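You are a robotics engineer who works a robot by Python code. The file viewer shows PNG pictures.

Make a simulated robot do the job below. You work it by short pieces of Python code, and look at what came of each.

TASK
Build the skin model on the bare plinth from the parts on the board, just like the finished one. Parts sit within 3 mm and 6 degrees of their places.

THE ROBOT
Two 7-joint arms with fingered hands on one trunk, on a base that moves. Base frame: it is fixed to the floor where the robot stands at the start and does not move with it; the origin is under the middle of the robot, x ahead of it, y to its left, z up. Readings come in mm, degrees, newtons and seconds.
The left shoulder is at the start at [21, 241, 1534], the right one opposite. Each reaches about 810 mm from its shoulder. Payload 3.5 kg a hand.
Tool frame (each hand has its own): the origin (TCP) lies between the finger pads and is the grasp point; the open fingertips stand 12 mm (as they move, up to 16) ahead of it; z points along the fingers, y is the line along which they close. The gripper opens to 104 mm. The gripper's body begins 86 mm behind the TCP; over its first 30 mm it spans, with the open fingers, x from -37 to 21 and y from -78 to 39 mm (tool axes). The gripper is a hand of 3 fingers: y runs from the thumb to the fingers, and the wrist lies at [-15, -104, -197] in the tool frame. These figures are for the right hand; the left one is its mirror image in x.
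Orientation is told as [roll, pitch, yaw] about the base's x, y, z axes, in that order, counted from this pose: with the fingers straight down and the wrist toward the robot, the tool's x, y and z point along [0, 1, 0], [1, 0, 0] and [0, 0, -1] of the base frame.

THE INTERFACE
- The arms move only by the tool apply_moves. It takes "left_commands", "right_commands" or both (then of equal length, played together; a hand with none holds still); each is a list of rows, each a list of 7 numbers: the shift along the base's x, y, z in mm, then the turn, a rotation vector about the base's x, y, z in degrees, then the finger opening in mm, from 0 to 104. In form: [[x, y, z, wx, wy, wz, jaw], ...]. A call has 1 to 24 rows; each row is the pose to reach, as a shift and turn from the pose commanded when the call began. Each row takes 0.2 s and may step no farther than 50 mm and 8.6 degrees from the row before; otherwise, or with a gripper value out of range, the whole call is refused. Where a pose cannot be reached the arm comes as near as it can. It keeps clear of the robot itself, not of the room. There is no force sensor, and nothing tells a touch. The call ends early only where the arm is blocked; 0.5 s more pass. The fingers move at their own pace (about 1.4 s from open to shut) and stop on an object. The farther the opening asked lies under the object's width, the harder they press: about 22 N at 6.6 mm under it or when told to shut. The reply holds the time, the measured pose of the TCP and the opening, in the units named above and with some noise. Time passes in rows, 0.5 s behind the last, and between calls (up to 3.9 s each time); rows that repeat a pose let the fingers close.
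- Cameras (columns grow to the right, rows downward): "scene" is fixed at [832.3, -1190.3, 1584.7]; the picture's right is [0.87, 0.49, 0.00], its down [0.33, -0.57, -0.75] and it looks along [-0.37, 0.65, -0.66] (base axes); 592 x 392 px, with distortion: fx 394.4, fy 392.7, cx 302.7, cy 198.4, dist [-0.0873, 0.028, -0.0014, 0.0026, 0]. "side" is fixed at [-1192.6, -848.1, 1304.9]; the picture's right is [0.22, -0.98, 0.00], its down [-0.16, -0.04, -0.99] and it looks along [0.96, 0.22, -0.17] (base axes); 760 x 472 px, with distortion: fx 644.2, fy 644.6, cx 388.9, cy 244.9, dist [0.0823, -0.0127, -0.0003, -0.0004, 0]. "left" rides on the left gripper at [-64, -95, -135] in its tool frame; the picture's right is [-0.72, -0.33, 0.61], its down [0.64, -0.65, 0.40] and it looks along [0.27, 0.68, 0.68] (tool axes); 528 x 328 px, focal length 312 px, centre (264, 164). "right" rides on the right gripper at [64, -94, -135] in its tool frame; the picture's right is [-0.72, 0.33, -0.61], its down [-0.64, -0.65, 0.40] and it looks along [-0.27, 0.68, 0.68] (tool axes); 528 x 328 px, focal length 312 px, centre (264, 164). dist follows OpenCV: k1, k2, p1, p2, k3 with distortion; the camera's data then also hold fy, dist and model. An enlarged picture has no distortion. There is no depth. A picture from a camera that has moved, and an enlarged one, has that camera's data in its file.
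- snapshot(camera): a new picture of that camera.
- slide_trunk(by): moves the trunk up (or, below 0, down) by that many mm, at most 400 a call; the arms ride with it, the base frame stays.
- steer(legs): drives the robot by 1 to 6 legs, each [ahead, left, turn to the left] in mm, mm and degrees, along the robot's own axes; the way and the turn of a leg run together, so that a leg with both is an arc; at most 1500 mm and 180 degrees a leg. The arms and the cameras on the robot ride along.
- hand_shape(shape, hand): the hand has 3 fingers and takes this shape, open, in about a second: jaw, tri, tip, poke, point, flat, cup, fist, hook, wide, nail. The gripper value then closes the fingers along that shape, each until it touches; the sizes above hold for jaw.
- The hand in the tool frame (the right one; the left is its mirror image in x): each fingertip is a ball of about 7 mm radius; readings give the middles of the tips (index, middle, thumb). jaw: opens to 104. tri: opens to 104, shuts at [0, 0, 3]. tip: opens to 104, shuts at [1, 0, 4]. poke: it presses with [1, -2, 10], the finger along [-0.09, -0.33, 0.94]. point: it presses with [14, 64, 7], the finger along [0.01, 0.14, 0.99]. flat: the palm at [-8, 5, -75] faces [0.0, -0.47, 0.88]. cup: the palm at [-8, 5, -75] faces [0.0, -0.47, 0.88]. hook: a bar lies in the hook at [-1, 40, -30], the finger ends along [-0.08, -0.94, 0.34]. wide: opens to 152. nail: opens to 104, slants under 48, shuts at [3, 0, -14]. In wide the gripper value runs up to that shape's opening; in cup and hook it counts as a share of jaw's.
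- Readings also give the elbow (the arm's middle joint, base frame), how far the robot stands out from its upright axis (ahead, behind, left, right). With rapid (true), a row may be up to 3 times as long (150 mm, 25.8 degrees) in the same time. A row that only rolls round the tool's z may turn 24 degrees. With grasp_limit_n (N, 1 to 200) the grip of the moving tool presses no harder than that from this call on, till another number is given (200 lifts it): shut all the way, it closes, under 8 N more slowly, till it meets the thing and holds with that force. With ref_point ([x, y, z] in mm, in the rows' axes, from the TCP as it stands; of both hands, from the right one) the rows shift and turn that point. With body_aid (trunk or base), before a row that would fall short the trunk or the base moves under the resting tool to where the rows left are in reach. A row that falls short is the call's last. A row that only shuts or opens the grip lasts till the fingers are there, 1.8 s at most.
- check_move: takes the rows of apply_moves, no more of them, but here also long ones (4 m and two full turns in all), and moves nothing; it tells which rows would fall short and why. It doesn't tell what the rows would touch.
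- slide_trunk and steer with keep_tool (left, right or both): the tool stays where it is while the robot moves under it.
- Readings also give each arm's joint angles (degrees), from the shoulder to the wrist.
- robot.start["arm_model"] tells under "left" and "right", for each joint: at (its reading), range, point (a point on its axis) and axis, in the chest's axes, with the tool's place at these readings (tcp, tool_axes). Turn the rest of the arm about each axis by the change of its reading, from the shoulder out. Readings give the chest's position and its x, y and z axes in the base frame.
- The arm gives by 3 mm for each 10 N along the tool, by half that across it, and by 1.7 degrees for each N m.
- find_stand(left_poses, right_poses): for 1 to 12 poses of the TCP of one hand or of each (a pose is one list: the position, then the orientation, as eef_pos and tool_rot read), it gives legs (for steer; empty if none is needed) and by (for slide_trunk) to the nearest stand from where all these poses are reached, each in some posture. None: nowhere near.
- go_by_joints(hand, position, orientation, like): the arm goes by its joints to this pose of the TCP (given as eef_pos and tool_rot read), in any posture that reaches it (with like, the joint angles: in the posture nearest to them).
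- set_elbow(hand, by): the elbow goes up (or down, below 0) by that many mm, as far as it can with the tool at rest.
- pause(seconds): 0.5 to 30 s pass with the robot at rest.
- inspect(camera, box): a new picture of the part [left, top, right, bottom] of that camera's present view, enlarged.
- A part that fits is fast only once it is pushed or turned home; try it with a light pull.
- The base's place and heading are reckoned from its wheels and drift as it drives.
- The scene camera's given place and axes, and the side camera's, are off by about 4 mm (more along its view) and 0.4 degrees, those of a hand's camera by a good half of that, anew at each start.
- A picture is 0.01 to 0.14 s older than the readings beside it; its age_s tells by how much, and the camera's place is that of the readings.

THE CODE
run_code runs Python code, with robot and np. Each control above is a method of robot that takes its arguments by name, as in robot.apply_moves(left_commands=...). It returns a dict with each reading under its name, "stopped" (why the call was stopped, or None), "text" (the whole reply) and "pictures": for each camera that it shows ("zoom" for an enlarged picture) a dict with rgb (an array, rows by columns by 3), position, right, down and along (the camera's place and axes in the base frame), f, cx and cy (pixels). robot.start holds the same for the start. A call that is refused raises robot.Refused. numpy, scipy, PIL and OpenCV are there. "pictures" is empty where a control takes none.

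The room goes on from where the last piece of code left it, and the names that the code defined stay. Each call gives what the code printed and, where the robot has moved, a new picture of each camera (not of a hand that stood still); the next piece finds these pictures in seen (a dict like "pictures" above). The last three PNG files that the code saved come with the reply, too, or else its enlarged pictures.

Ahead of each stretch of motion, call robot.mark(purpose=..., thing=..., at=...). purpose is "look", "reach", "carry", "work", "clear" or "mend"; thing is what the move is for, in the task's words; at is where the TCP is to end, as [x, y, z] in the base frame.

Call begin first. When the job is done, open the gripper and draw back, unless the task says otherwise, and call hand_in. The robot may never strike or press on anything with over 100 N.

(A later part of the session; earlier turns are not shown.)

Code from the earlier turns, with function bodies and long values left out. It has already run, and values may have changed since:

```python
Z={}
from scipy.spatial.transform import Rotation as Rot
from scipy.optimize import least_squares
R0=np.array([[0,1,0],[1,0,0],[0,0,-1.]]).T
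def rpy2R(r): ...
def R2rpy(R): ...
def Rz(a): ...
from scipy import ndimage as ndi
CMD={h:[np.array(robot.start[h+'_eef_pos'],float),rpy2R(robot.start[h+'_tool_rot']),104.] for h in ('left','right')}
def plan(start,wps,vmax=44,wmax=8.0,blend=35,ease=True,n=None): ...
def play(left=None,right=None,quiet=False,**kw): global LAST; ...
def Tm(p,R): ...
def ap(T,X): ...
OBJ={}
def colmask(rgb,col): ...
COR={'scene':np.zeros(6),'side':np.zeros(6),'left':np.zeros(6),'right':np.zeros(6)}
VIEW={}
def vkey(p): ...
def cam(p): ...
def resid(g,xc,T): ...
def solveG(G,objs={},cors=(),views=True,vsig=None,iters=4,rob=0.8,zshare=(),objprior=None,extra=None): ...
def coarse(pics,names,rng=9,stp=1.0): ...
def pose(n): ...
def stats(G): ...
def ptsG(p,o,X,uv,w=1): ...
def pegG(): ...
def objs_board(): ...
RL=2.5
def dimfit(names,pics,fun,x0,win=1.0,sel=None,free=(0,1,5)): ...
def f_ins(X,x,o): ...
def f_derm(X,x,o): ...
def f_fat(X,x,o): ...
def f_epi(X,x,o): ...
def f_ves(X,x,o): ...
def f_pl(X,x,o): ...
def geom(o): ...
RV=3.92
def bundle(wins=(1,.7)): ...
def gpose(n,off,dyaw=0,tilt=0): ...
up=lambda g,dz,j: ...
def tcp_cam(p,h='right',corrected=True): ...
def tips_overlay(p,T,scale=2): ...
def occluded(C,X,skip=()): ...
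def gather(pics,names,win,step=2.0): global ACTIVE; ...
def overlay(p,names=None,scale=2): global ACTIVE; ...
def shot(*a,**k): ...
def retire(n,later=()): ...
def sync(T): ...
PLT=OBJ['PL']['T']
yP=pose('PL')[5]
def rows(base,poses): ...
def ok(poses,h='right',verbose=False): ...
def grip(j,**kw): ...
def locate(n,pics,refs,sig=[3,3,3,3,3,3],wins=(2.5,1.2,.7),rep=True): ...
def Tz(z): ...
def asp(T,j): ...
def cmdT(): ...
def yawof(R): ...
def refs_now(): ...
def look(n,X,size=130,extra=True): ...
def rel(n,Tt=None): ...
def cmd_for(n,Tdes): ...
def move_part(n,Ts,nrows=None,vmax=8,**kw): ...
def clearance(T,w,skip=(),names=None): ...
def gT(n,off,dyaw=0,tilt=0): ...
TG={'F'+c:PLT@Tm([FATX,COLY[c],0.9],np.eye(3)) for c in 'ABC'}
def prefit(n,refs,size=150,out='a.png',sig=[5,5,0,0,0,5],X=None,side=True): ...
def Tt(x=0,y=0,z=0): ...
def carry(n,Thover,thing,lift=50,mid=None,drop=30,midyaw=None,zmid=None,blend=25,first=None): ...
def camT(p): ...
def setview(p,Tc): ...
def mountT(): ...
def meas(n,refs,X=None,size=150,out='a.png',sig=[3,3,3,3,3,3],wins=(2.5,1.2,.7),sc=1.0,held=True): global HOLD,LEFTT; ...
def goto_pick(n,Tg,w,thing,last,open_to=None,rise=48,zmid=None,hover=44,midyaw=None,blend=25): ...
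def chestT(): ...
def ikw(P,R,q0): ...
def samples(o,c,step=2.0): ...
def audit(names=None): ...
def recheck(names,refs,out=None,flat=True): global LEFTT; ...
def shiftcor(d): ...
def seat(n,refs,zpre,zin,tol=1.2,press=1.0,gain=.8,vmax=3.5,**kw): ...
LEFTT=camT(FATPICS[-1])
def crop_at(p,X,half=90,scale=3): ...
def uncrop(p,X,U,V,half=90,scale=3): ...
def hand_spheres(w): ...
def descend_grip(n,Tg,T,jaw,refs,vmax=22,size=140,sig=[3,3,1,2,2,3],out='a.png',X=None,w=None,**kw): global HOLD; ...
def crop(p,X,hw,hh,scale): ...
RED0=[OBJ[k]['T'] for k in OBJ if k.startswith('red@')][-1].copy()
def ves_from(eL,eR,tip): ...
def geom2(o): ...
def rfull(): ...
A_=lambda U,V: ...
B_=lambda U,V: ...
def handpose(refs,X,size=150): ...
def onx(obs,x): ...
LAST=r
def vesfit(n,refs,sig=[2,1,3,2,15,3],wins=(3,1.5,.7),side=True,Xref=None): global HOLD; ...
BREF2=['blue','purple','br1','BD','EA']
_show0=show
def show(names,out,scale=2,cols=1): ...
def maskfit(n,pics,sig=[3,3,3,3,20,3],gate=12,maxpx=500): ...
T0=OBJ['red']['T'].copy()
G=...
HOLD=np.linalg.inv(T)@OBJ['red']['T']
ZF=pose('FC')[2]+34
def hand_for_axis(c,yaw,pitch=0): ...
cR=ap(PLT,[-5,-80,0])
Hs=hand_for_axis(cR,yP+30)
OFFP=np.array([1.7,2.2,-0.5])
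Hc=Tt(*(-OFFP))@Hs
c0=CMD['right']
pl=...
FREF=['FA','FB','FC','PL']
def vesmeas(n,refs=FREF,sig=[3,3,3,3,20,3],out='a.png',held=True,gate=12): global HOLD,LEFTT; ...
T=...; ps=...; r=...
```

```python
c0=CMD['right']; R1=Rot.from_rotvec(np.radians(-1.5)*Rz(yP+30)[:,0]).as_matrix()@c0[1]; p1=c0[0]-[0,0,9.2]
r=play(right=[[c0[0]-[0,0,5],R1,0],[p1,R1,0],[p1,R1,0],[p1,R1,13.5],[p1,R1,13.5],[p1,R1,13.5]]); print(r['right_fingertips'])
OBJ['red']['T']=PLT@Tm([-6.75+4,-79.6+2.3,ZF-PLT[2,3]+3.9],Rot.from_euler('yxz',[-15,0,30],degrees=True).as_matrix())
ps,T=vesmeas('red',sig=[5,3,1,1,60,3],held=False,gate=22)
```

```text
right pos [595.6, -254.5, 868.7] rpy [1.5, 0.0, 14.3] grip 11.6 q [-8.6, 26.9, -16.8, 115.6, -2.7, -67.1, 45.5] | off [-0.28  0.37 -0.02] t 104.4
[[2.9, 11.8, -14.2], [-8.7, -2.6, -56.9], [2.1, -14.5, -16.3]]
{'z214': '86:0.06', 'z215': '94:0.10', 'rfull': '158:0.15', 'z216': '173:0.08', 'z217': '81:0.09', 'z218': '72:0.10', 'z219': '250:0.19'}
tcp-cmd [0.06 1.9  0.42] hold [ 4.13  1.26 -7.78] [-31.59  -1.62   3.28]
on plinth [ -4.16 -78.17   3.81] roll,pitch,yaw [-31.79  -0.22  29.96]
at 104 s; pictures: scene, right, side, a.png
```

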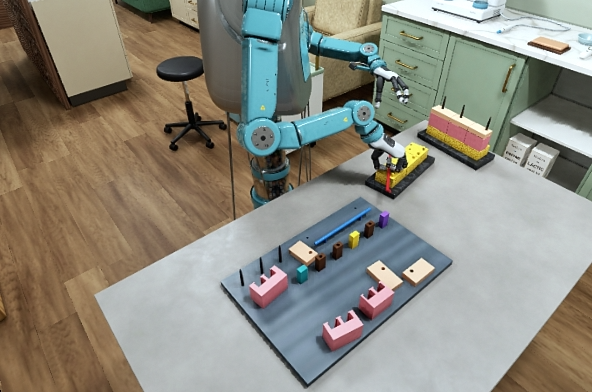

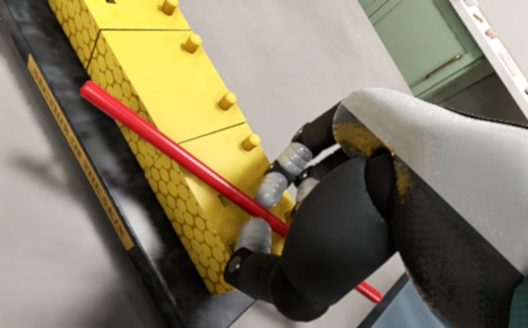

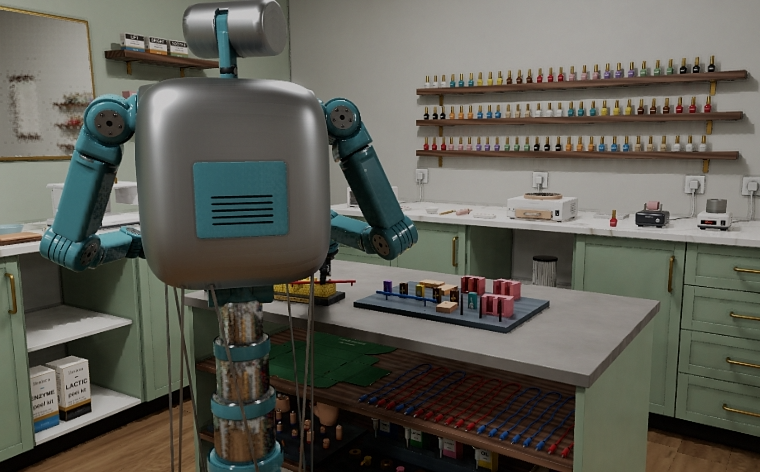

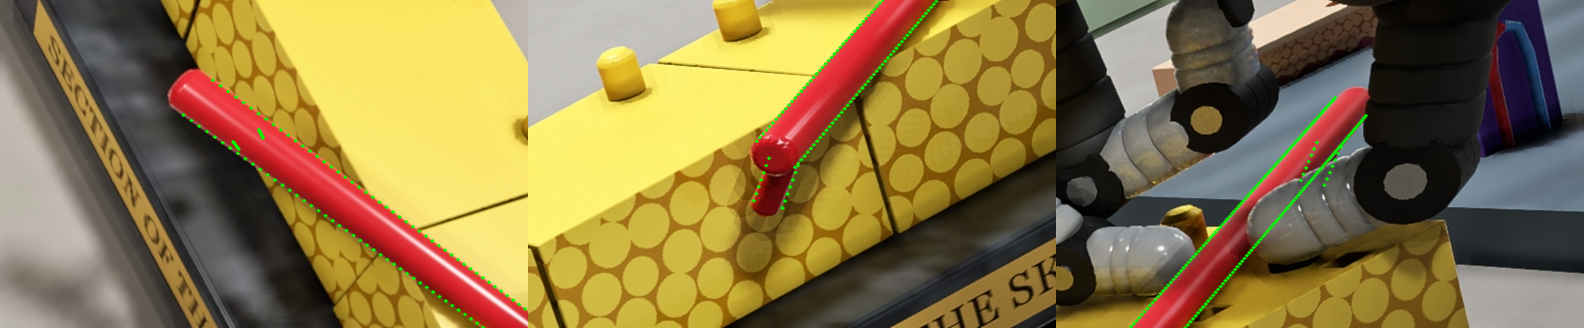

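```python
c0=CMD['right']; ty=c0[1][:,1]
r=play(right=[[c0[0]+ty*d,c0[1],13.5] for d in(1.2,2.4,3.6,4.8,4.8)]); print(r['right_fingertips'])
OBJ['red']['T']=PLT@Tm([-4.16+1.9,-78.2+1.1,ZF-PLT[2,3]+3.9],Rot.from_euler('yxz',[0,0,30],degrees=True).as_matrix())
ps,T=vesmeas('red',sig=[3,3,1,1,30,3],held=False,gate=16)
```

```text
right pos [599.4, -253.1, 867.5] rpy [1.5, 0.0, 14.3] grip 13.5 q [-7.7, 26.9, -16.7, 114.9, -2.2, -67.0, 45.2] | off [-1.13  0.57 -1.22] t 105.5
[[2.6, 14.2, -13.6], [-8.7, -3.3, -52.1], [2.1, -14.5, -16.3]]
{'z220': '98:0.20', 'z221': '103:0.19', 'rfull': '152:0.33', 'z222': '185:0.11', 'z223': '67:0.26', 'z224': '35:0.35', 'z225': '196:0.51'}
tcp-cmd [0.22 2.17 0.94] hold [ 3.91 -2.11 -8.99] [-9.76 -3.08  3.21]
on plinth [ -2.68 -77.44   5.51] roll,pitch,yaw [-9.88 -1.76 29.86]
at 106 s; pictures: scene, right, side, a.png
```

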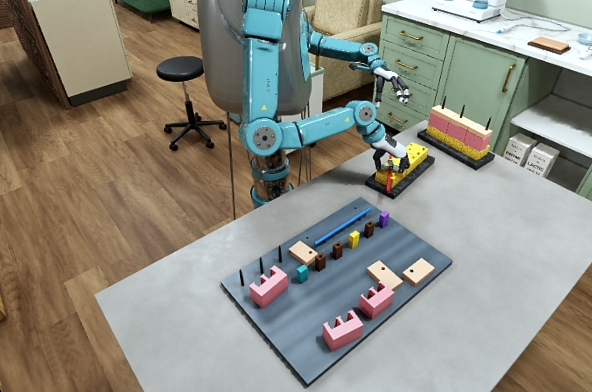

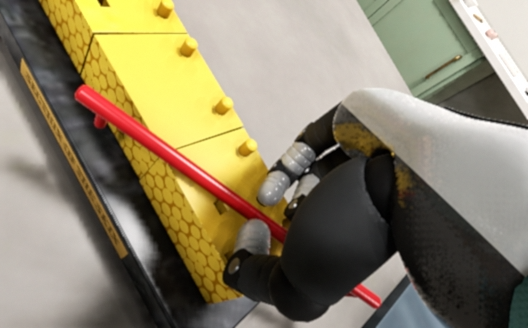

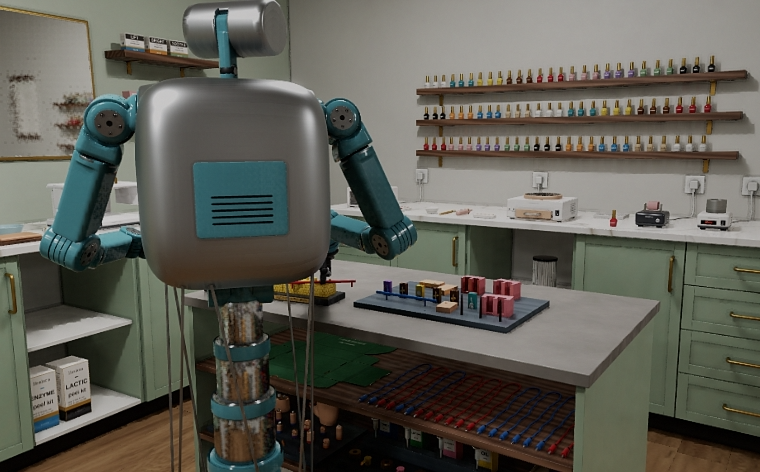

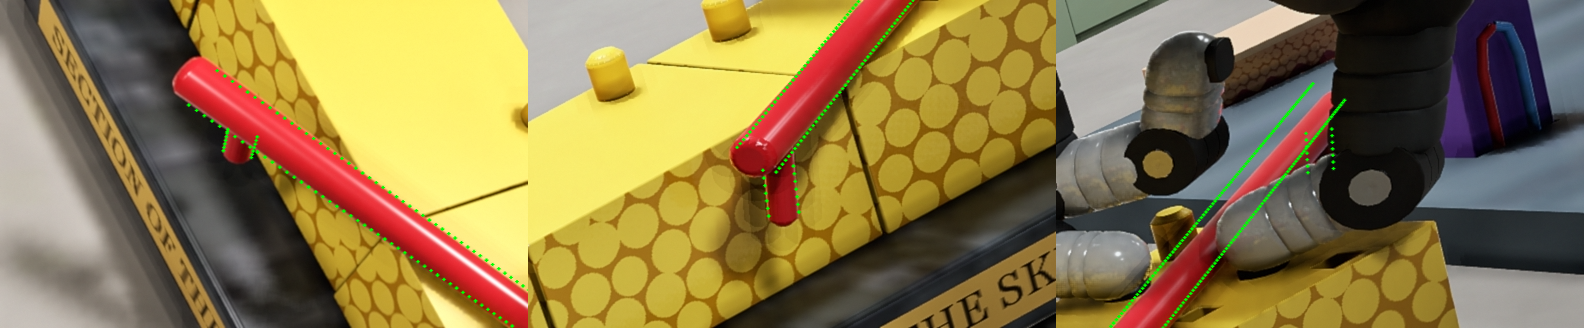

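```python
def lying(x,y,roll,yaw): return PLT@Tm([x,y,ZF-PLT[2,3]+3.9],Rot.from_euler('yxz',[roll,0,yaw],degrees=True).as_matrix())
def percam(ps):
    for cn in('right','scene','left'):
        OBJ['red']['T']=lying(-2.3,-77.1,0,30); P_=[p for p in ps if p['cam']==cn and p['name']!='rfull']
        for win in(2.5,1.2,.6):
            G=gather(P_,['red'],win,1.5)
            def f(x):
                T_=lying(-2.3+x[0]*.866,-77.1+x[0]*.5,x[1],30+x[2])
                return np.concatenate([resid(g,COR[cn]+VIEW.get(vkey(g['p']),0),T_)/g['sc'] for g in G]+[x*[.01,.002,.05]])
            x=least_squares(f,np.zeros(3),loss='cauchy',f_scale=.5).x; OBJ['red']['T']=lying(-2.3+x[0]*.866,-77.1+x[0]*.5,x[1],30+x[2])
        print(cn,x,np.median(np.abs(f(x))),P_[0]['age_s'])
percam(ps)
Tr=OBJ['red']['T']; eL=ap(Tr,[0,83,-9]); ps2=[shot('right',eL,95),shot('scene',Tr[:3,3],170),shot('left',eL,80)]; print([vkey(p) in VIEW for p in ps2]); percam(ps2)
show([overlay(p,['red'],1) for p in ps2],'a.png',1,3)
```

```text
right [ -0.29 -12.72   0.27] 0.09197305362684141 0.023
scene [-0.33  2.94 -0.03] 0.0985196322119765 0.061
left [ -0.7  -10.84  -0.02] 0.11629484315464717 0.021
[False, False, True]
right [ -1.07 -14.17   0.3 ] 0.07369483520870898 0.038
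scene [-0.3   3.3  -0.02] 0.08297055774874441 0.061
left [-0.09 -9.19  0.4 ] 0.11742048378048843 0.021
at 106 s; pictures: a.png
```

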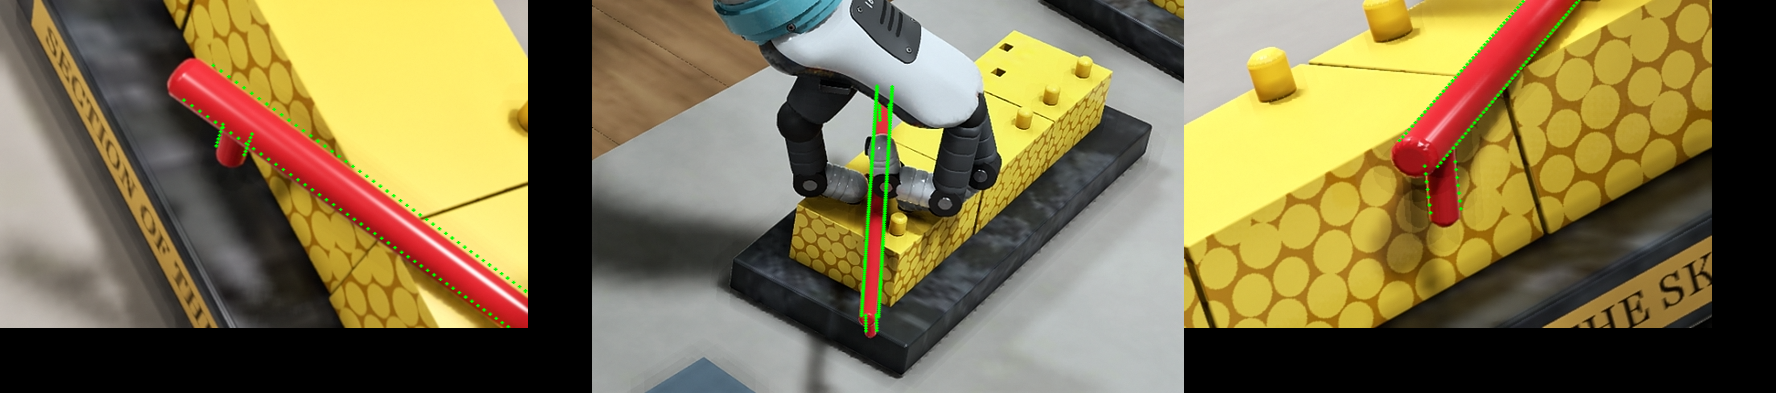

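```python
c0=CMD['right']; p1=c0[0]+c0[1][:,1]*0.4-[0,0,0.4]
r=play(right=[[p1,c0[1],13.5],[p1,c0[1],0]],quiet=True); print(r['right_fingertips'],r['right_grip_width'])
HOLD=np.linalg.inv(T)@lying(-2.6,-77.3,-8,30); HOLD[:3,3]=[3.9,-1.8,-7.5]
def holes(n):
    i=1 if n=='red' else 0
    return ap(OBJ['FA']['T'],[*OBJ['FA']['holes'][i],34]),ap(OBJ['FC']['T'],[*OBJ['FC']['holes'][i],34])
def ves_target(n,h):
    A_,C_=holes(n); y=(A_-C_); y[2]=0; y/=np.linalg.norm(y); c=(A_+C_)/2; c[2]=ZF+h; print(n,'hole spacing',np.linalg.norm(A_-C_))
    return Tm(c,np.array([np.cross(y,[0,0,1]),y,[0,0,1]]).T)
TG['red']=ves_target('red',9.1)
Hh=hand_for_axis(TG['red'][:3,3]+[0,0,19],yP); Hc=Tt(-0.2,-2.1,-0.8)@Hh; c0=CMD['right']
pl=[[c0[0]+[0,0,z],c0[1],0] for z in(4,12,20)]; pl+=plan(pl[-1],[[c0[0]+[0,0,28],c0[1],0],asp(Tz(6)@Hc,0),asp(Hc,0)],vmax=20,wmax=5,blend=8)
if ok(pl):
    robot.mark(purpose='carry',thing='red vessel',at=(Hh[:3,3]-[0,0,19]).tolist())
    r=play(right=pl); OBJ['red']['T']=Hh@HOLD
    ps,T=vesmeas('red',sig=[3,3,3,3,30,3],gate=16)
```

```text
[[4.3, 6.8, -14.0], [-8.0, -3.8, -53.1], [3.2, -10.8, -16.3]] 4.6
red hole spacing 176.79755994171708
right pos [591.5, -173.2, 891.8] rpy [1.1, -0.1, -15.6] grip 3.6 q [8.4, 10.3, -30.3, 106.0, -24.0, -94.8, 72.7] | off [-1.27  1.19 -1.14] t 110.8
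{'z229': '103:0.09', 'z230': '144:0.11', 'rfull': '152:0.24', 'z231': '144:0.08', 'z232': '74:0.05', 'z233': '85:0.12', 'z234': '227:0.18'}
tcp-cmd [ 1.48  2.92 -0.39] hold [ 3.9  -2.   -7.96] [19.88 -2.1   2.43]
on plinth [-24.45   0.8   27.35] roll,pitch,yaw [19.6  -0.75 -0.75]
at 111 s; pictures: scene, right, side, a.png
```

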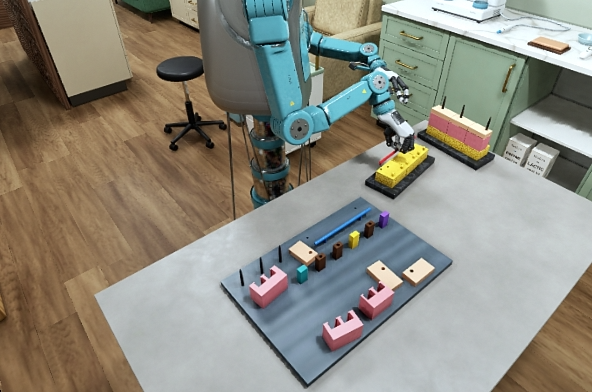

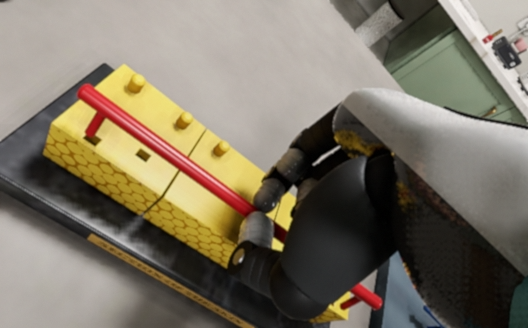

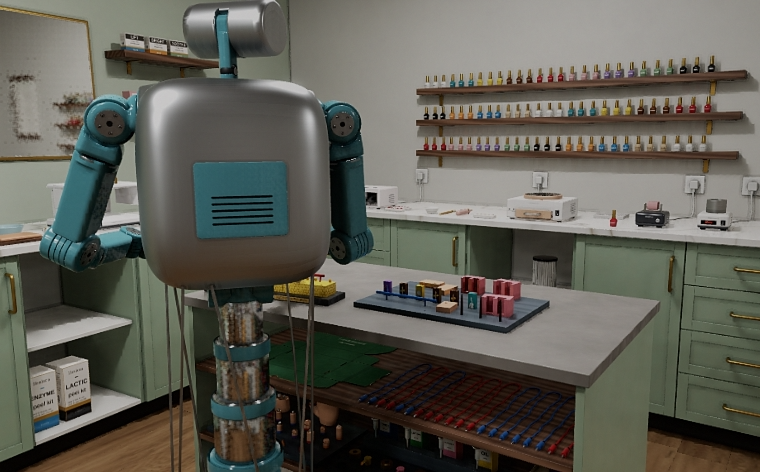

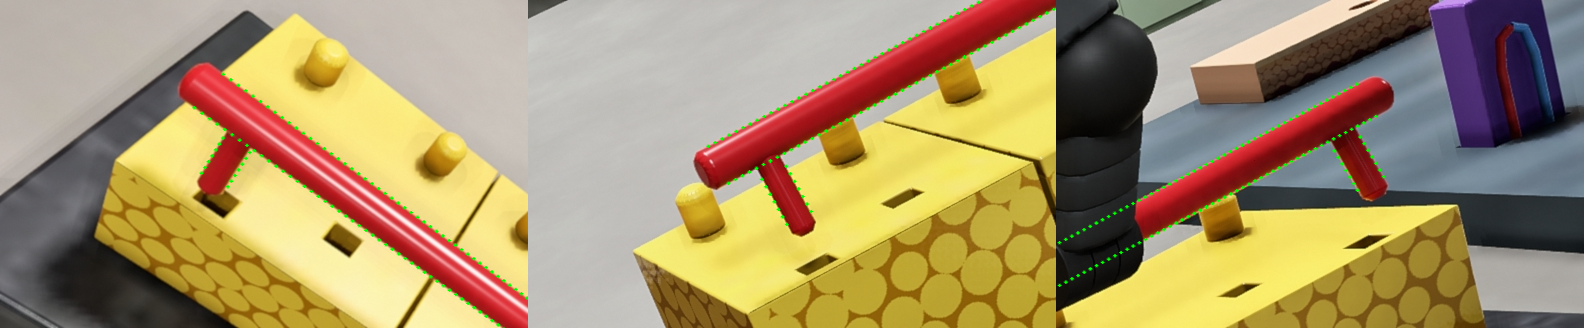

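```python
LEG={'red':19.0,'blue':29.0}
def tiperr(n):
    Ti=np.linalg.inv(TG[n]); o=OBJ[n]; out=[]
    for s,Hh in zip((1,-1),holes(n)):
        out.append(Ti[:3,:3]@(ap(o['T'],[0,s*o['leg'],-LEG[n]])-Hh))
    print('tip-hole  left',out[0],'right',out[1],'roll',rel(n)[4]); return np.array(out)
j=0; pl=plan(CMD['right'],[asp(cmd_for('red',Tz(13.5)@TG['red']),0)],vmax=6,wmax=5); print(ok(pl+[asp(cmd_for('red',TG['red']),0)]))
r=play(right=pl); OBJ['red']['T']=Tz(13.5)@TG['red']
ps,T=vesmeas('red',sig=[3,3,3,3,10,3],gate=8); e=tiperr('red')
```

```text
True
right pos [594.7, -175.0, 888.7] rpy [3.3, -19.6, -15.3] grip 2.6 q [5.0, 12.5, -41.5, 102.2, -45.3, -89.1, 86.5] | off [ 0.37  0.7  -0.21] t 112.2
{'z235': '94:0.07', 'z236': '109:0.08', 'rfull': '178:0.22', 'z237': '193:0.10', 'z238': '68:0.04', 'z239': '59:0.08', 'z240': '206:0.20'}
tcp-cmd [0.14 2.61 0.41] hold [ 4.22 -2.27 -7.13] [14.04 -5.87 -1.37]
on plinth [-26.47  -0.53  22.27] roll,pitch,yaw [-5.37 -1.95 -4.91]
tip-hole  left [ 8.1  -1.54  0.27] right [-7.06 -0.59  6.38] roll -5.3682927577475725
at 112 s; pictures: scene, right, side, a.png
```

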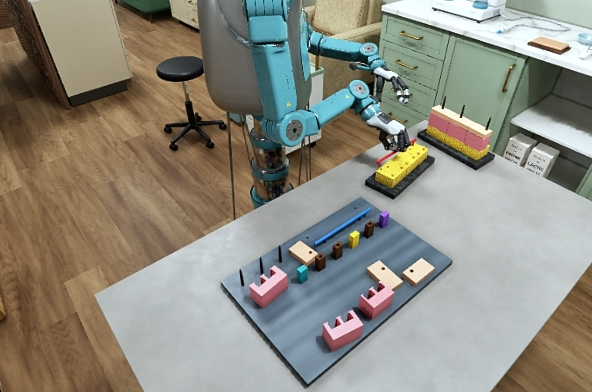

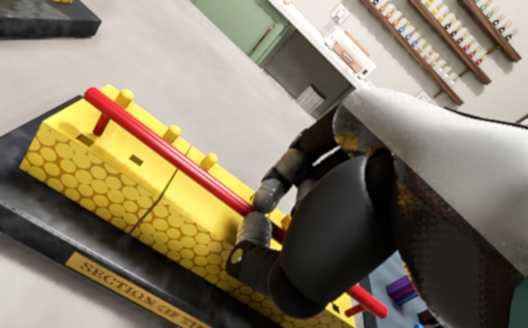

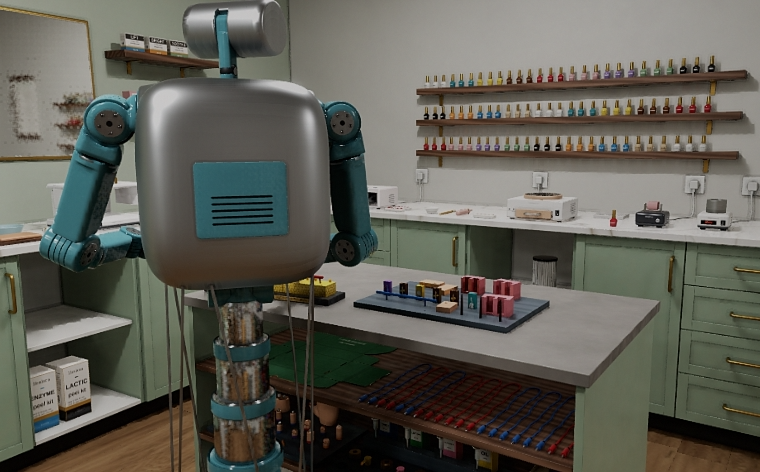

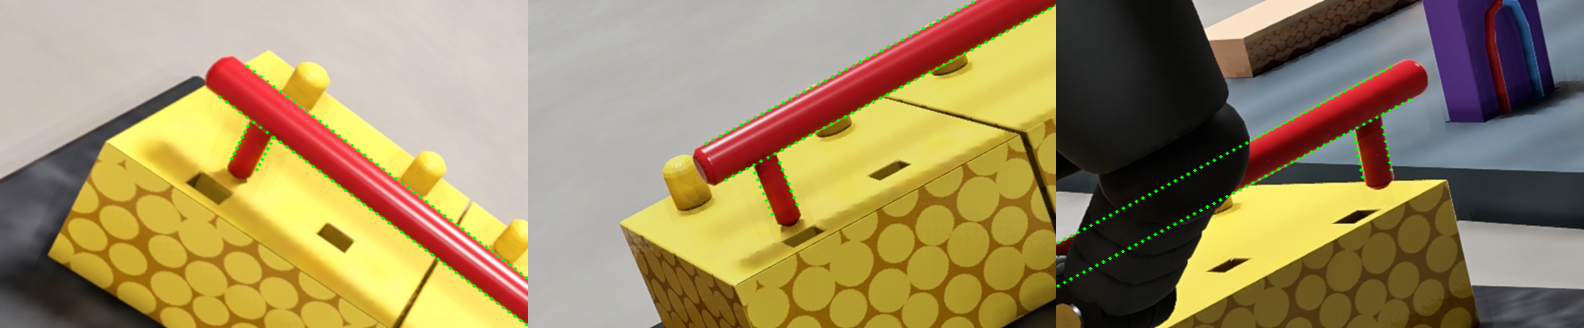

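```python
def ves_pose(n,zl,zr,dl=(0,0),dr=(0,0),roll=0):
    """rod pose with its tips zl, zr over the holes (and dl, dr off them)"""
    A_,C_=holes(n); Rt=TG[n][:3,:3]; A_=A_+Rt@[dl[0],dl[1],zl]; C_=C_+Rt@[dr[0],dr[1],zr]
    y=(A_-C_)/np.linalg.norm(A_-C_); x=np.cross(y,[0,0,1]); x/=np.linalg.norm(x); R=np.array([x,y,np.cross(x,y)]).T@Rot.from_euler('y',roll,degrees=True).as_matrix()
    return Tm((A_+C_)/2+R[:,2]*LEG[n],R)
Td=ves_pose('red',1.2,5.5,roll=-1)
r=move_part('red',[Td],nrows=3)
ps,T=vesmeas('red',sig=[3,3,3,3,10,3],gate=10); e=tiperr('red')
```

```text
right pos [596.6, -174.8, 888.6] rpy [4.0, -15.3, -10.5] grip 2.9 q [4.4, 15.6, -39.7, 106.0, -38.0, -85.4, 82.3] | off [ 1.15 -0.1   0.03] t 113.1
{'z241': '97:0.05', 'z242': '138:0.08', 'rfull': '184:0.22', 'z243': '173:0.09', 'z244': '74:0.04', 'z245': '58:0.12', 'z246': '197:0.16'}
tcp-cmd [0.29 2.16 0.17] hold [ 4.27 -2.21 -6.95] [14.91 -6.42 -1.67]
on plinth [-25.11  -0.11  21.91] roll,pitch,yaw [-0.34 -1.78 -0.3 ]
tip-hole  left [ 0.77 -0.58  0.09] right [-0.22 -0.29  5.67] roll -0.34246680767049803
at 113 s; pictures: scene, right, side, a.png
```

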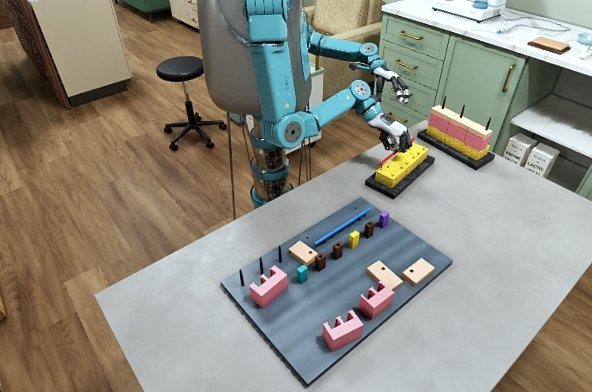

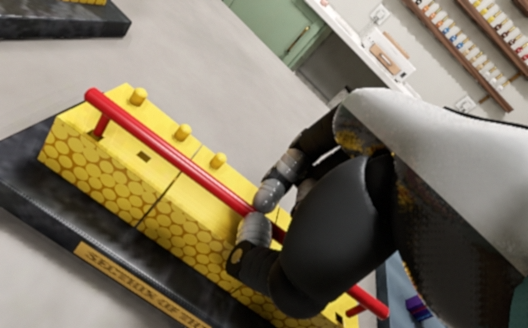

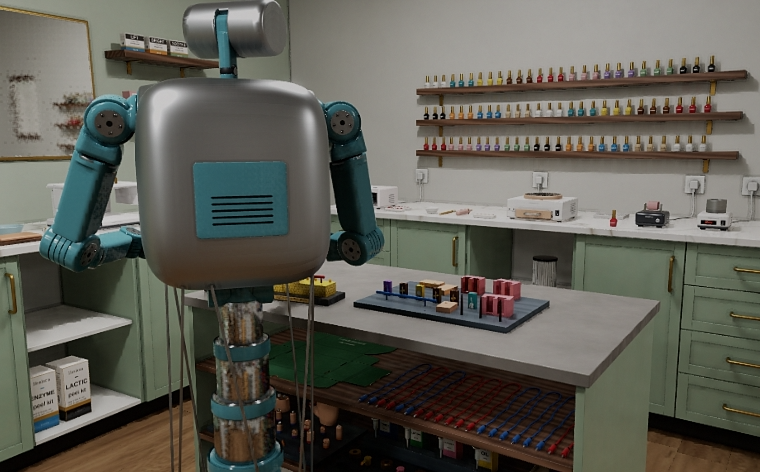

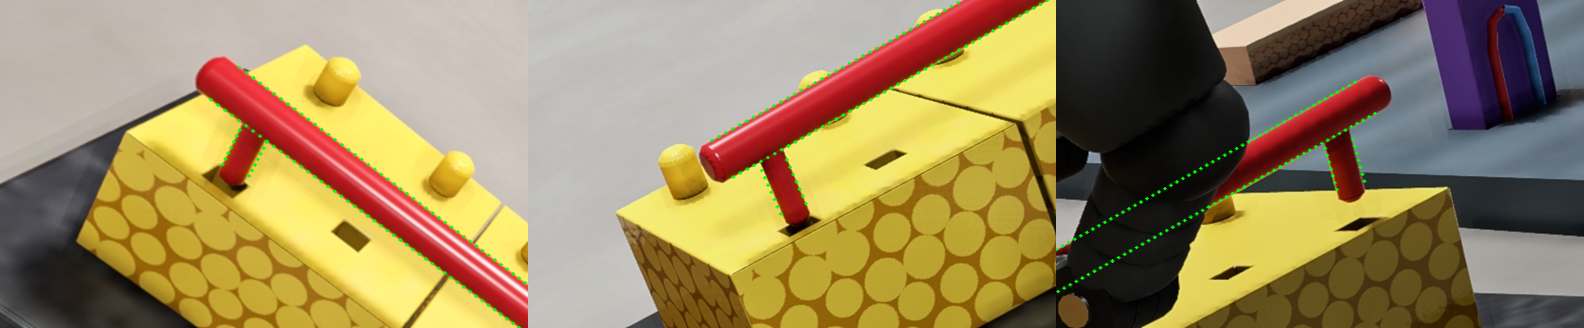

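```python
r=move_part('red',[ves_pose('red',-1.5,3.6),ves_pose('red',-3.6,1.6)],nrows=3)
ps,T=vesmeas('red',sig=[2,2,3,3,6,2],gate=8,out=None); e=tiperr('red')
if e[0,2]<-1.5 and abs(e[1,0])<1.1 and abs(e[1,1])<1.4:
    r=move_part('red',[ves_pose('red',-4.5,-2),ves_pose('red',-7,-7),ves_pose('red',-9.5,-9.5)],nrows=5)
    ps,T=vesmeas('red',sig=[2,2,3,3,6,2],gate=8); e=tiperr('red')
else: show([overlay(p,['red'],1) for p in(ps[0],ps[4],ps[5])],'a.png',1,3)
```

```text
right pos [595.6, -174.6, 885.2] rpy [3.7, -15.0, -10.5] grip 2.9 q [4.5, 15.4, -39.6, 105.4, -37.7, -85.3, 82.3] | off [ 0.22 -0.36  0.55] t 114.0
{'z247': '95:0.03', 'z248': '141:0.08', 'rfull': '180:0.22', 'z249': '169:0.12', 'z250': '82:0.06', 'z251': '52:0.12', 'z252': '196:0.15'}
tcp-cmd [0.09 1.62 0.75] hold [ 4.18 -2.15 -6.81] [14.87 -6.32 -1.55]
on plinth [-25.21  -0.3   18.46] roll,pitch,yaw [ 0.13 -2.03 -0.13]
tip-hole  left [ 0.24 -0.86 -3.75] right [-0.2  -0.55  2.62] roll 0.13165042032973023
right pos [594.3, -173.8, 876.4] rpy [5.7, -15.1, -10.6] grip 2.9 q [3.9, 16.5, -40.1, 104.2, -37.6, -82.5, 85.6] | off [-1.1   0.15  0.84] t 115.2
{'z253': '96:0.03', 'z254': '136:0.07', 'rfull': '169:0.19', 'z255': '168:0.06', 'z256': '87:0.03', 'z257': '50:0.11', 'z258': '184:0.13'}
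tcp-cmd [0.5  1.93 0.85] hold [ 4.24 -2.2  -6.79] [16.93 -6.59 -1.81]
on plinth [-25.     0.2    9.55] roll,pitch,yaw [ 2.03 -0.26 -0.12]
tip-hole  left [-0.19  0.28 -9.95] right [-0.61  0.48 -9.02] roll 2.0312700042192064
at 115 s; pictures: scene, right, side, a.png
```

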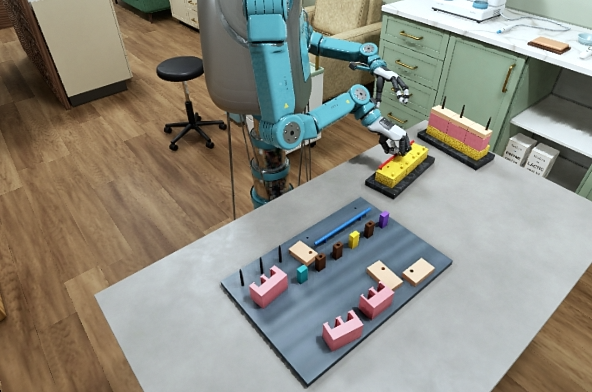

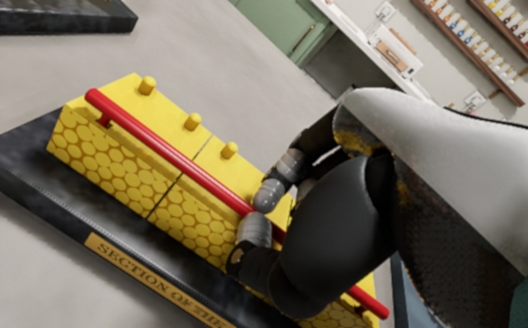

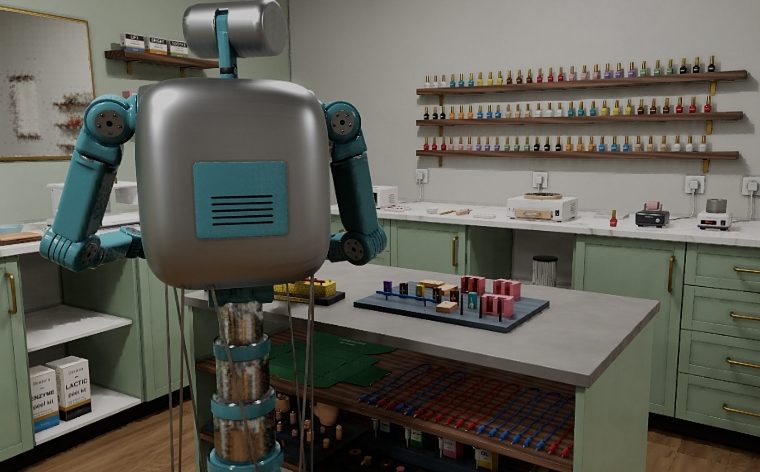

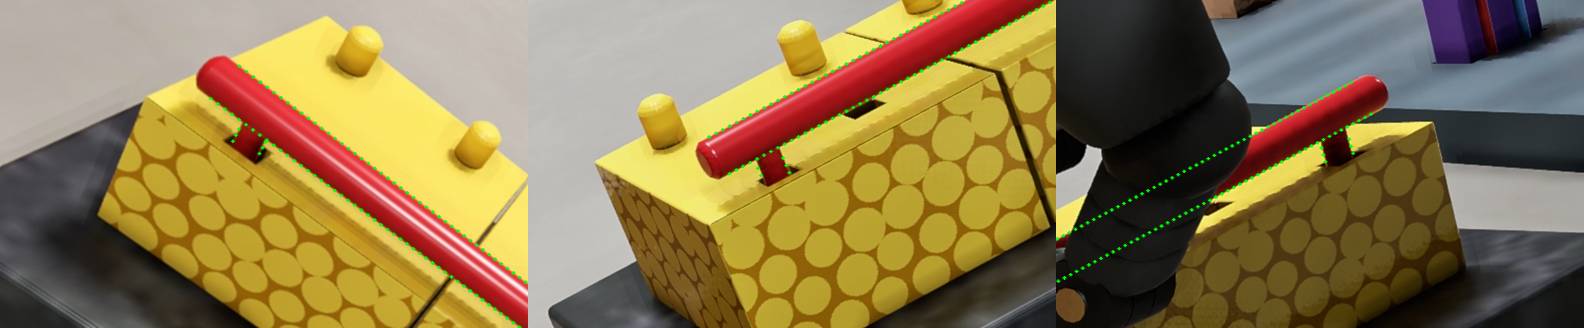

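```python
c0=CMD['right']; robot.mark(purpose='clear',thing='red vessel',at=(c0[0]+[0,0,30]).tolist())
Tb=OBJ['blue']['T']; Rg=rpy2R([0,0,pose('blue')[5]]); Pg=Tb[:3,3]-Rg@[3.2,-1.6,-7.4]; Tg=Tm(Pg,Rg); Tc=Tt(-0.2,-2.2,0.6)@Tg
c1=[c0[0],c0[1],18]
pl=[[c0[0]-c0[1][:,2]*6,c0[1],18]]; pl+=plan(pl[-1],[[c0[0]-c0[1][:,2]*28,c0[1],18],[np.array([590,-340,915.]),rpy2R([0,0,-16]),18],asp(Tz(42)@Tc,18),asp(Tz(16)@Tc,18)],blend=20)
if ok(pl+[asp(Tc,18)]):
    grip(18,quiet=True); robot.mark(purpose='reach',thing='blue vessel',at=Pg.tolist())
    r=play(right=pl); print(r['right_fingertips'])
    T=handpose(['blue','purple','br1','BD','EA'],ap(RED0,[60,75,10]),150)
    a=shot('side',Tb[:3,3],80); b=shot('scene',Tb[:3,3],120); G=gather([a,b],['blue'],1.5); solveG(G,iters=1); stats(G)
    print('rod in tool',ap(np.linalg.inv(T),Tb[:3,3]))
    L_=[shot('left',ap(TG['red'],[0,80,-5]),80),shot('left',ap(TG['red'],[0,-80,-5]),100),shot('left',PLT[:3,3]+[0,0,30],270),shot('scene',TG['red'][:3,3],170)]; setview(L_[0],LEFTT)
    OBJ['red']['T']=TG['red'].copy(); T0={n:OBJ[n]['T'].copy() for n in('red','FA','FB','FC')}
    for win in(2,1,.5): G=gather(L_,FREF+['red'],win,1.5); solveG(G,{'red':[1,1,1,1,2,1],'FA':[.2,.2,0,0,0,.3],'FC':[.2,.2,0,0,0,.3]},objprior=T0)
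    LEFTT=camT(L_[0]); stats(G); print(rel('red'),rel('FA'),rel('FC'))
    show([b['rgb'],overlay(L_[2],['red'],1)],'a.png',1,2)
```

```text
right pos [570.7, -511.6, 862.4] rpy [-0.1, -0.1, -20.4] grip 18.2 q [-46.4, 45.8, 8.9, 119.7, -1.5, -59.4, 84.9] | off [-0.06  0.65  0.33] t 119.4
[[2.5, 15.8, -14.0], [-8.1, -3.6, -47.5], [2.6, -17.0, -15.3]]
{'z259': '226:0.12', 'rfull': '420:0.22'}
tcp-cmd [ 0.21  2.7  -1.  ]
{'z260': '215:0.16', 'z261': '147:0.37'}
rod in tool [ 2.72 -1.46  8.2 ]
{'z262': '302:0.04', 'z263': '293:0.06', 'z264': '1068:0.14', 'z265': '950:0.11'}
[ 0.19  0.35 -0.06  0.02  1.73 -0.09] [ 0.02 -0.04 -0.04 -0.04  0.06  0.04] [-0.13  0.04 -0.02  0.03 -0.    0.  ]
at 119 s; pictures: scene, right, side, a.png
```

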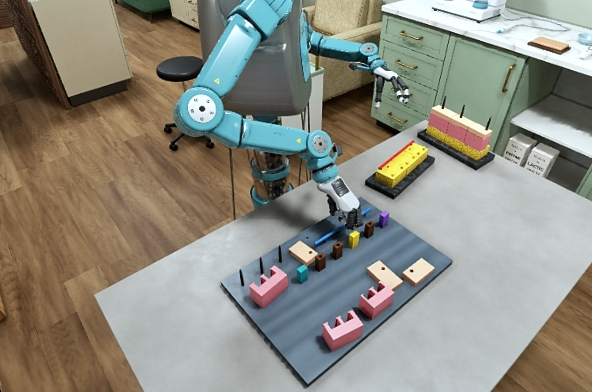

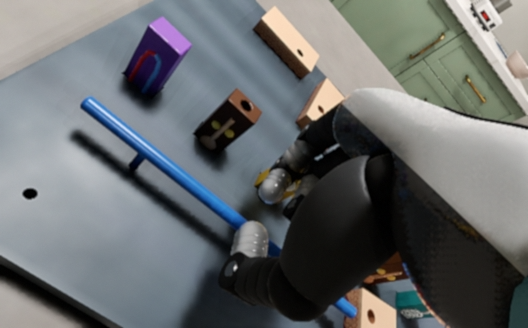

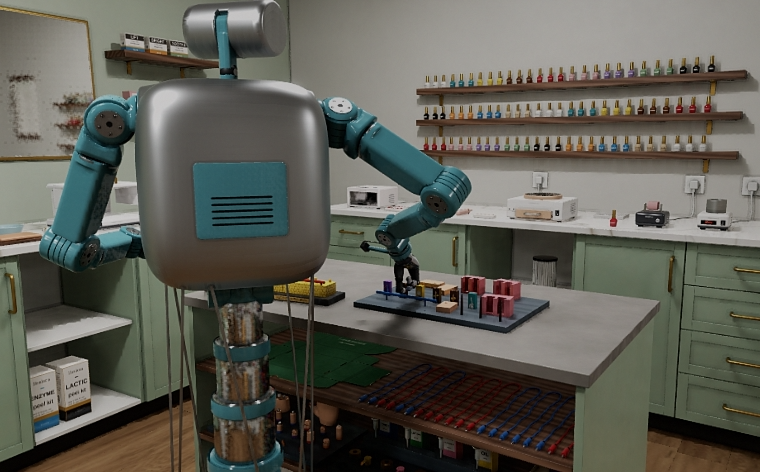

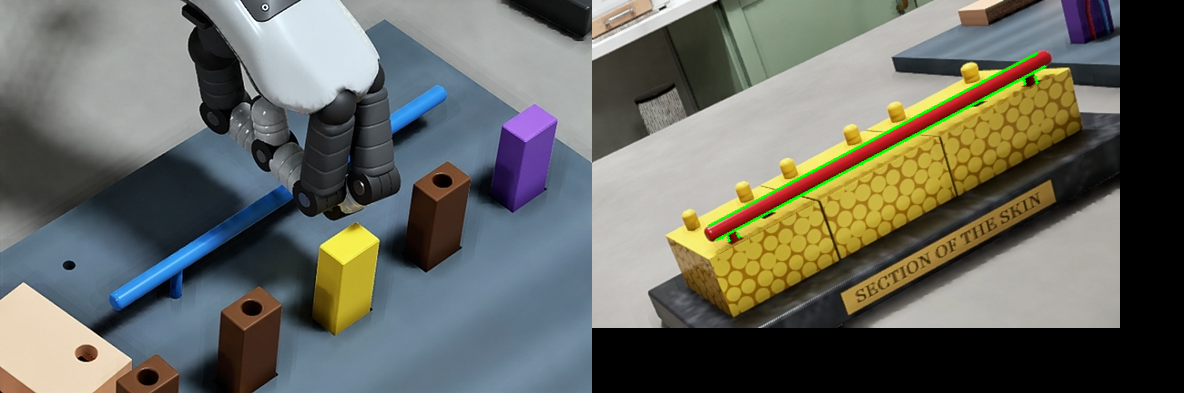

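```python
c0=CMD['right']; p1=c0[0]+c0[1]@[-0.3,0.1,15.7]
r=play(right=[[c0[0]+(p1-c0[0])*s,c0[1],18] for s in(.35,.8,1,1)]+[[p1,c0[1],0]],grasp_limit_n=5); print(r['right_fingertips'])
retire('blue'); OBJ['blue']['L']=27; geom(OBJ['blue'])
BREF3=['purple','br1','BD','EA','EB']
ps,T=vesfit('blue',BREF3,sig=[1,1,2,1,4,1],wins=(1.5,.7))
if abs(HOLD[2,3]+7.5)<2 and 2<r['right_grip_width']<7:
    c0=CMD['right']; robot.mark(purpose='carry',thing='blue vessel',at=[603,-177,884])
    TG['blue']=ves_target('blue',19.1)
    Hh=hand_for_axis(ap(TG['blue'],[3,0,29]),yP); Hc=Tt(-0.5,-2.2,-0.5)@Hh
    pl=[[c0[0]+[0,0,z],c0[1],0] for z in(3,9,17)]; pl+=plan(pl[-1],[[c0[0]+[0,0,55],c0[1],0],[np.array([595,-350,925.]),rpy2R([0,0,-16]),0],asp(Tz(10)@Hc,0),asp(Hc,0)],vmax=34,wmax=5,blend=18)
    if ok(pl):
        r=play(right=pl); OBJ['blue']['T']=Hh@HOLD
        ps,T=vesmeas('blue',refs=FREF+['red'],sig=[3,3,3,5,20,5],gate=16); e=tiperr('blue')
```

```text
right pos [570.8, -513.4, 846.5] rpy [0.0, -0.2, -20.4] grip 2.4 q [-44.4, 44.4, 6.9, 116.5, -3.1, -57.5, 84.7] | off [ 0.05 -0.83  0.13] t 121.9
[[4.1, 6.3, -12.8], [-7.9, -3.4, -53.4], [2.6, -10.6, -15.8]]
{'z268': '247:0.11', 'z269': '208:0.07', 'z267': '136:0.03', 'rfull': '154:0.13'}
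tcp-cmd [-0.06  1.64 -0.69] hold [ 4.45 -2.1  -7.2 ] [-0.71  0.01  0.1 ]
blue hole spacing 128.84306733046552
right pos [605.5, -178.1, 914.6] rpy [0.0, 0.1, -12.4] grip 2.2 q [14.3, 17.9, -35.6, 108.8, -14.9, -99.4, 74.3] | off [ 0.51 -0.22  0.97] t 125.6
{'z270': '120:0.06', 'z271': '110:0.10', 'rfull': '162:0.20', 'z272': '159:0.10', 'z273': '81:0.03', 'z274': '86:0.06', 'z275': '206:0.18'}
tcp-cmd [0.97 2.62 1.91] hold [ 4.12 -2.45 -6.26] [-2.3  -6.72 -0.94]
on plinth [-12.84  -0.1   48.58] roll,pitch,yaw [-2.39 -6.54 -0.83]
tip-hole  left [ 5.14 -3.76 12.37] right [ 3.18 -2.57 27.1 ] roll -2.379039086364358
at 126 s; pictures: scene, right, side, a.png
```

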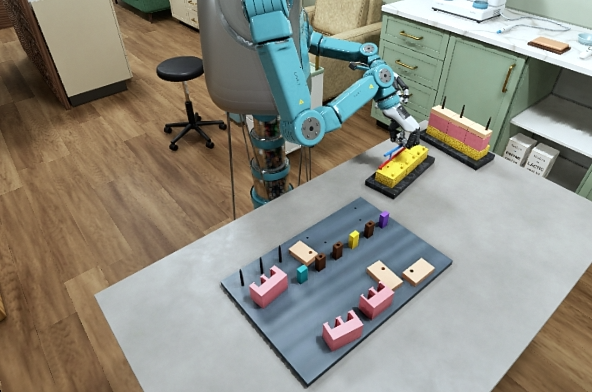

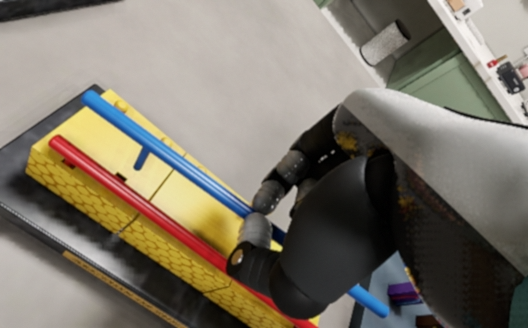

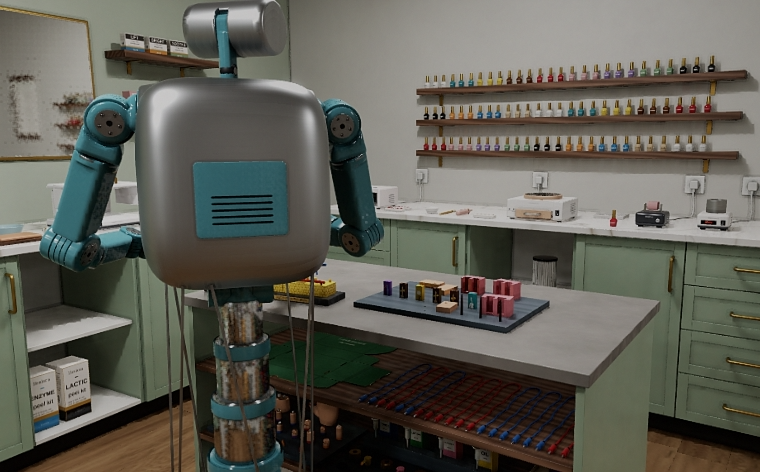

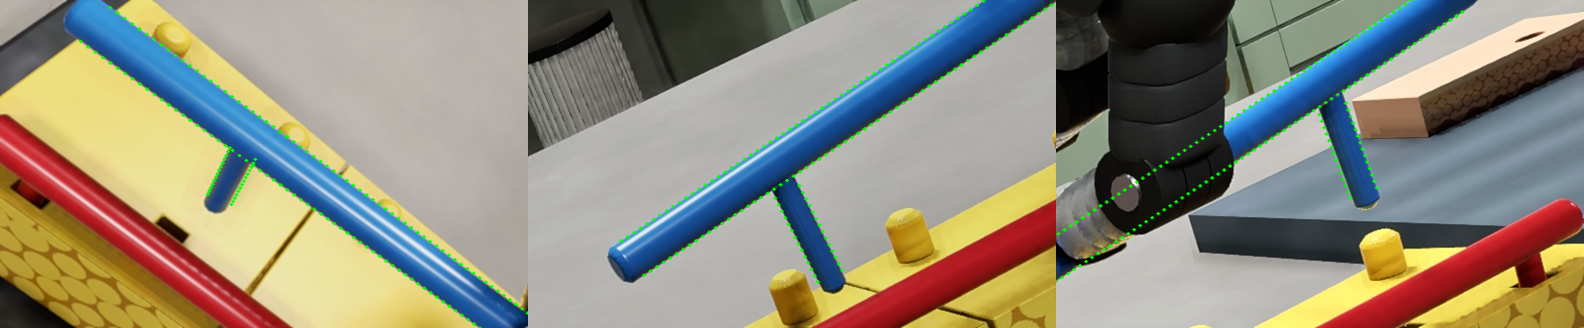

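```python
VR=FREF+['red']
r=move_part('blue',[ves_pose('blue',7,12,(1,0),(1,0)),ves_pose('blue',2.2,5.5)],nrows=4)
ps,T=vesmeas('blue',refs=VR,sig=[2,2,3,3,6,2],gate=8,out=None); e=tiperr('blue')
good=np.abs(e[:,0]).max()<2.2 and np.abs(e[:,1]).max()<2.2 and e[0,2]>0.4
if good:
    r=move_part('blue',[ves_pose('blue',0.6,4.2),ves_pose('blue',-2.8,1.5)],nrows=3)
    ps,T=vesmeas('blue',refs=VR,sig=[2,2,3,3,6,2],gate=8,out=None); e=tiperr('blue')
    if e[0,2]<-1.5 and abs(e[1,0])<1.1 and abs(e[1,1])<1.4:
        r=move_part('blue',[ves_pose('blue',-4.5,-2),ves_pose('blue',-7,-7),ves_pose('blue',-9.3,-9.3)],nrows=5)
        ps,T=vesmeas('blue',refs=VR,sig=[2,2,3,3,6,2],gate=8,out=None); e=tiperr('blue')
print(LAST['right_grip_width']); show([overlay(p,['blue'],1) for p in(ps[0],ps[4],ps[5])],'a.png',1,3)
```

```text
right pos [602.5, -176.0, 898.3] rpy [5.1, 2.3, -11.8] grip 2.2 q [10.8, 19.1, -33.1, 108.8, -12.1, -92.0, 76.6] | off [ 0.41 -0.14  1.01] t 126.8
{'z276': '118:0.06', 'z277': '130:0.09', 'rfull': '155:0.21', 'z278': '158:0.07', 'z279': '86:0.04', 'z280': '89:0.05', 'z281': '239:0.14'}
tcp-cmd [1.65 2.17 0.79] hold [ 4.06 -2.53 -6.29] [-1.23 -6.76 -0.92]
on plinth [-15.19   0.31  31.57] roll,pitch,yaw [ 1.07 -1.67 -0.21]
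tip-hole  left [ 0.39 -0.48  0.61] right [-0.19 -0.08  4.46] roll 1.0685726036448004
right pos [601.8, -175.3, 893.6] rpy [5.3, 1.3, -11.3] grip 1.8 q [10.2, 19.2, -33.8, 108.4, -13.4, -90.6, 77.2] | off [ 0.1   0.11 -0.55] t 127.7
{'z282': '121:0.06', 'z283': '133:0.10', 'rfull': '152:0.20', 'z284': '158:0.06', 'z285': '72:0.05', 'z286': '74:0.04', 'z287': '225:0.13'}
tcp-cmd [ 1.47  2.24 -0.43] hold [ 4.12 -2.67 -6.41] [-1.78 -6.77 -1.24]
on plinth [-16.15   0.7   27.31] roll,pitch,yaw [-0.53 -1.43 -0.07]
tip-hole  left [ 0.08  0.04 -3.39] right [-0.17  0.42 -0.08] roll -0.5251082815512497
right pos [601.6, -177.4, 886.4] rpy [6.1, 1.7, -11.3] grip 1.8 q [9.8, 20.1, -34.0, 107.8, -12.4, -88.7, 78.6] | off [-0.18 -1.15 -0.02] t 129.1
{'z288': '120:0.06', 'z289': '143:0.10', 'rfull': '141:0.21', 'z290': '153:0.16', 'z291': '66:0.05', 'z292': '50:0.02', 'z293': '205:0.12'}
tcp-cmd [1.7  1.91 0.45] hold [ 4.17 -2.68 -6.37] [-1.27 -7.45 -1.24]
on plinth [-15.55  -0.44  20.5 ] roll,pitch,yaw [ 0.42 -1.17 -0.04]
tip-hole  left [ 0.17 -0.97 -9.9 ] right [-0.03 -0.6  -7.17] roll 0.42206090994296946
1.8
at 129 s; pictures: scene, right, side, a.png
```

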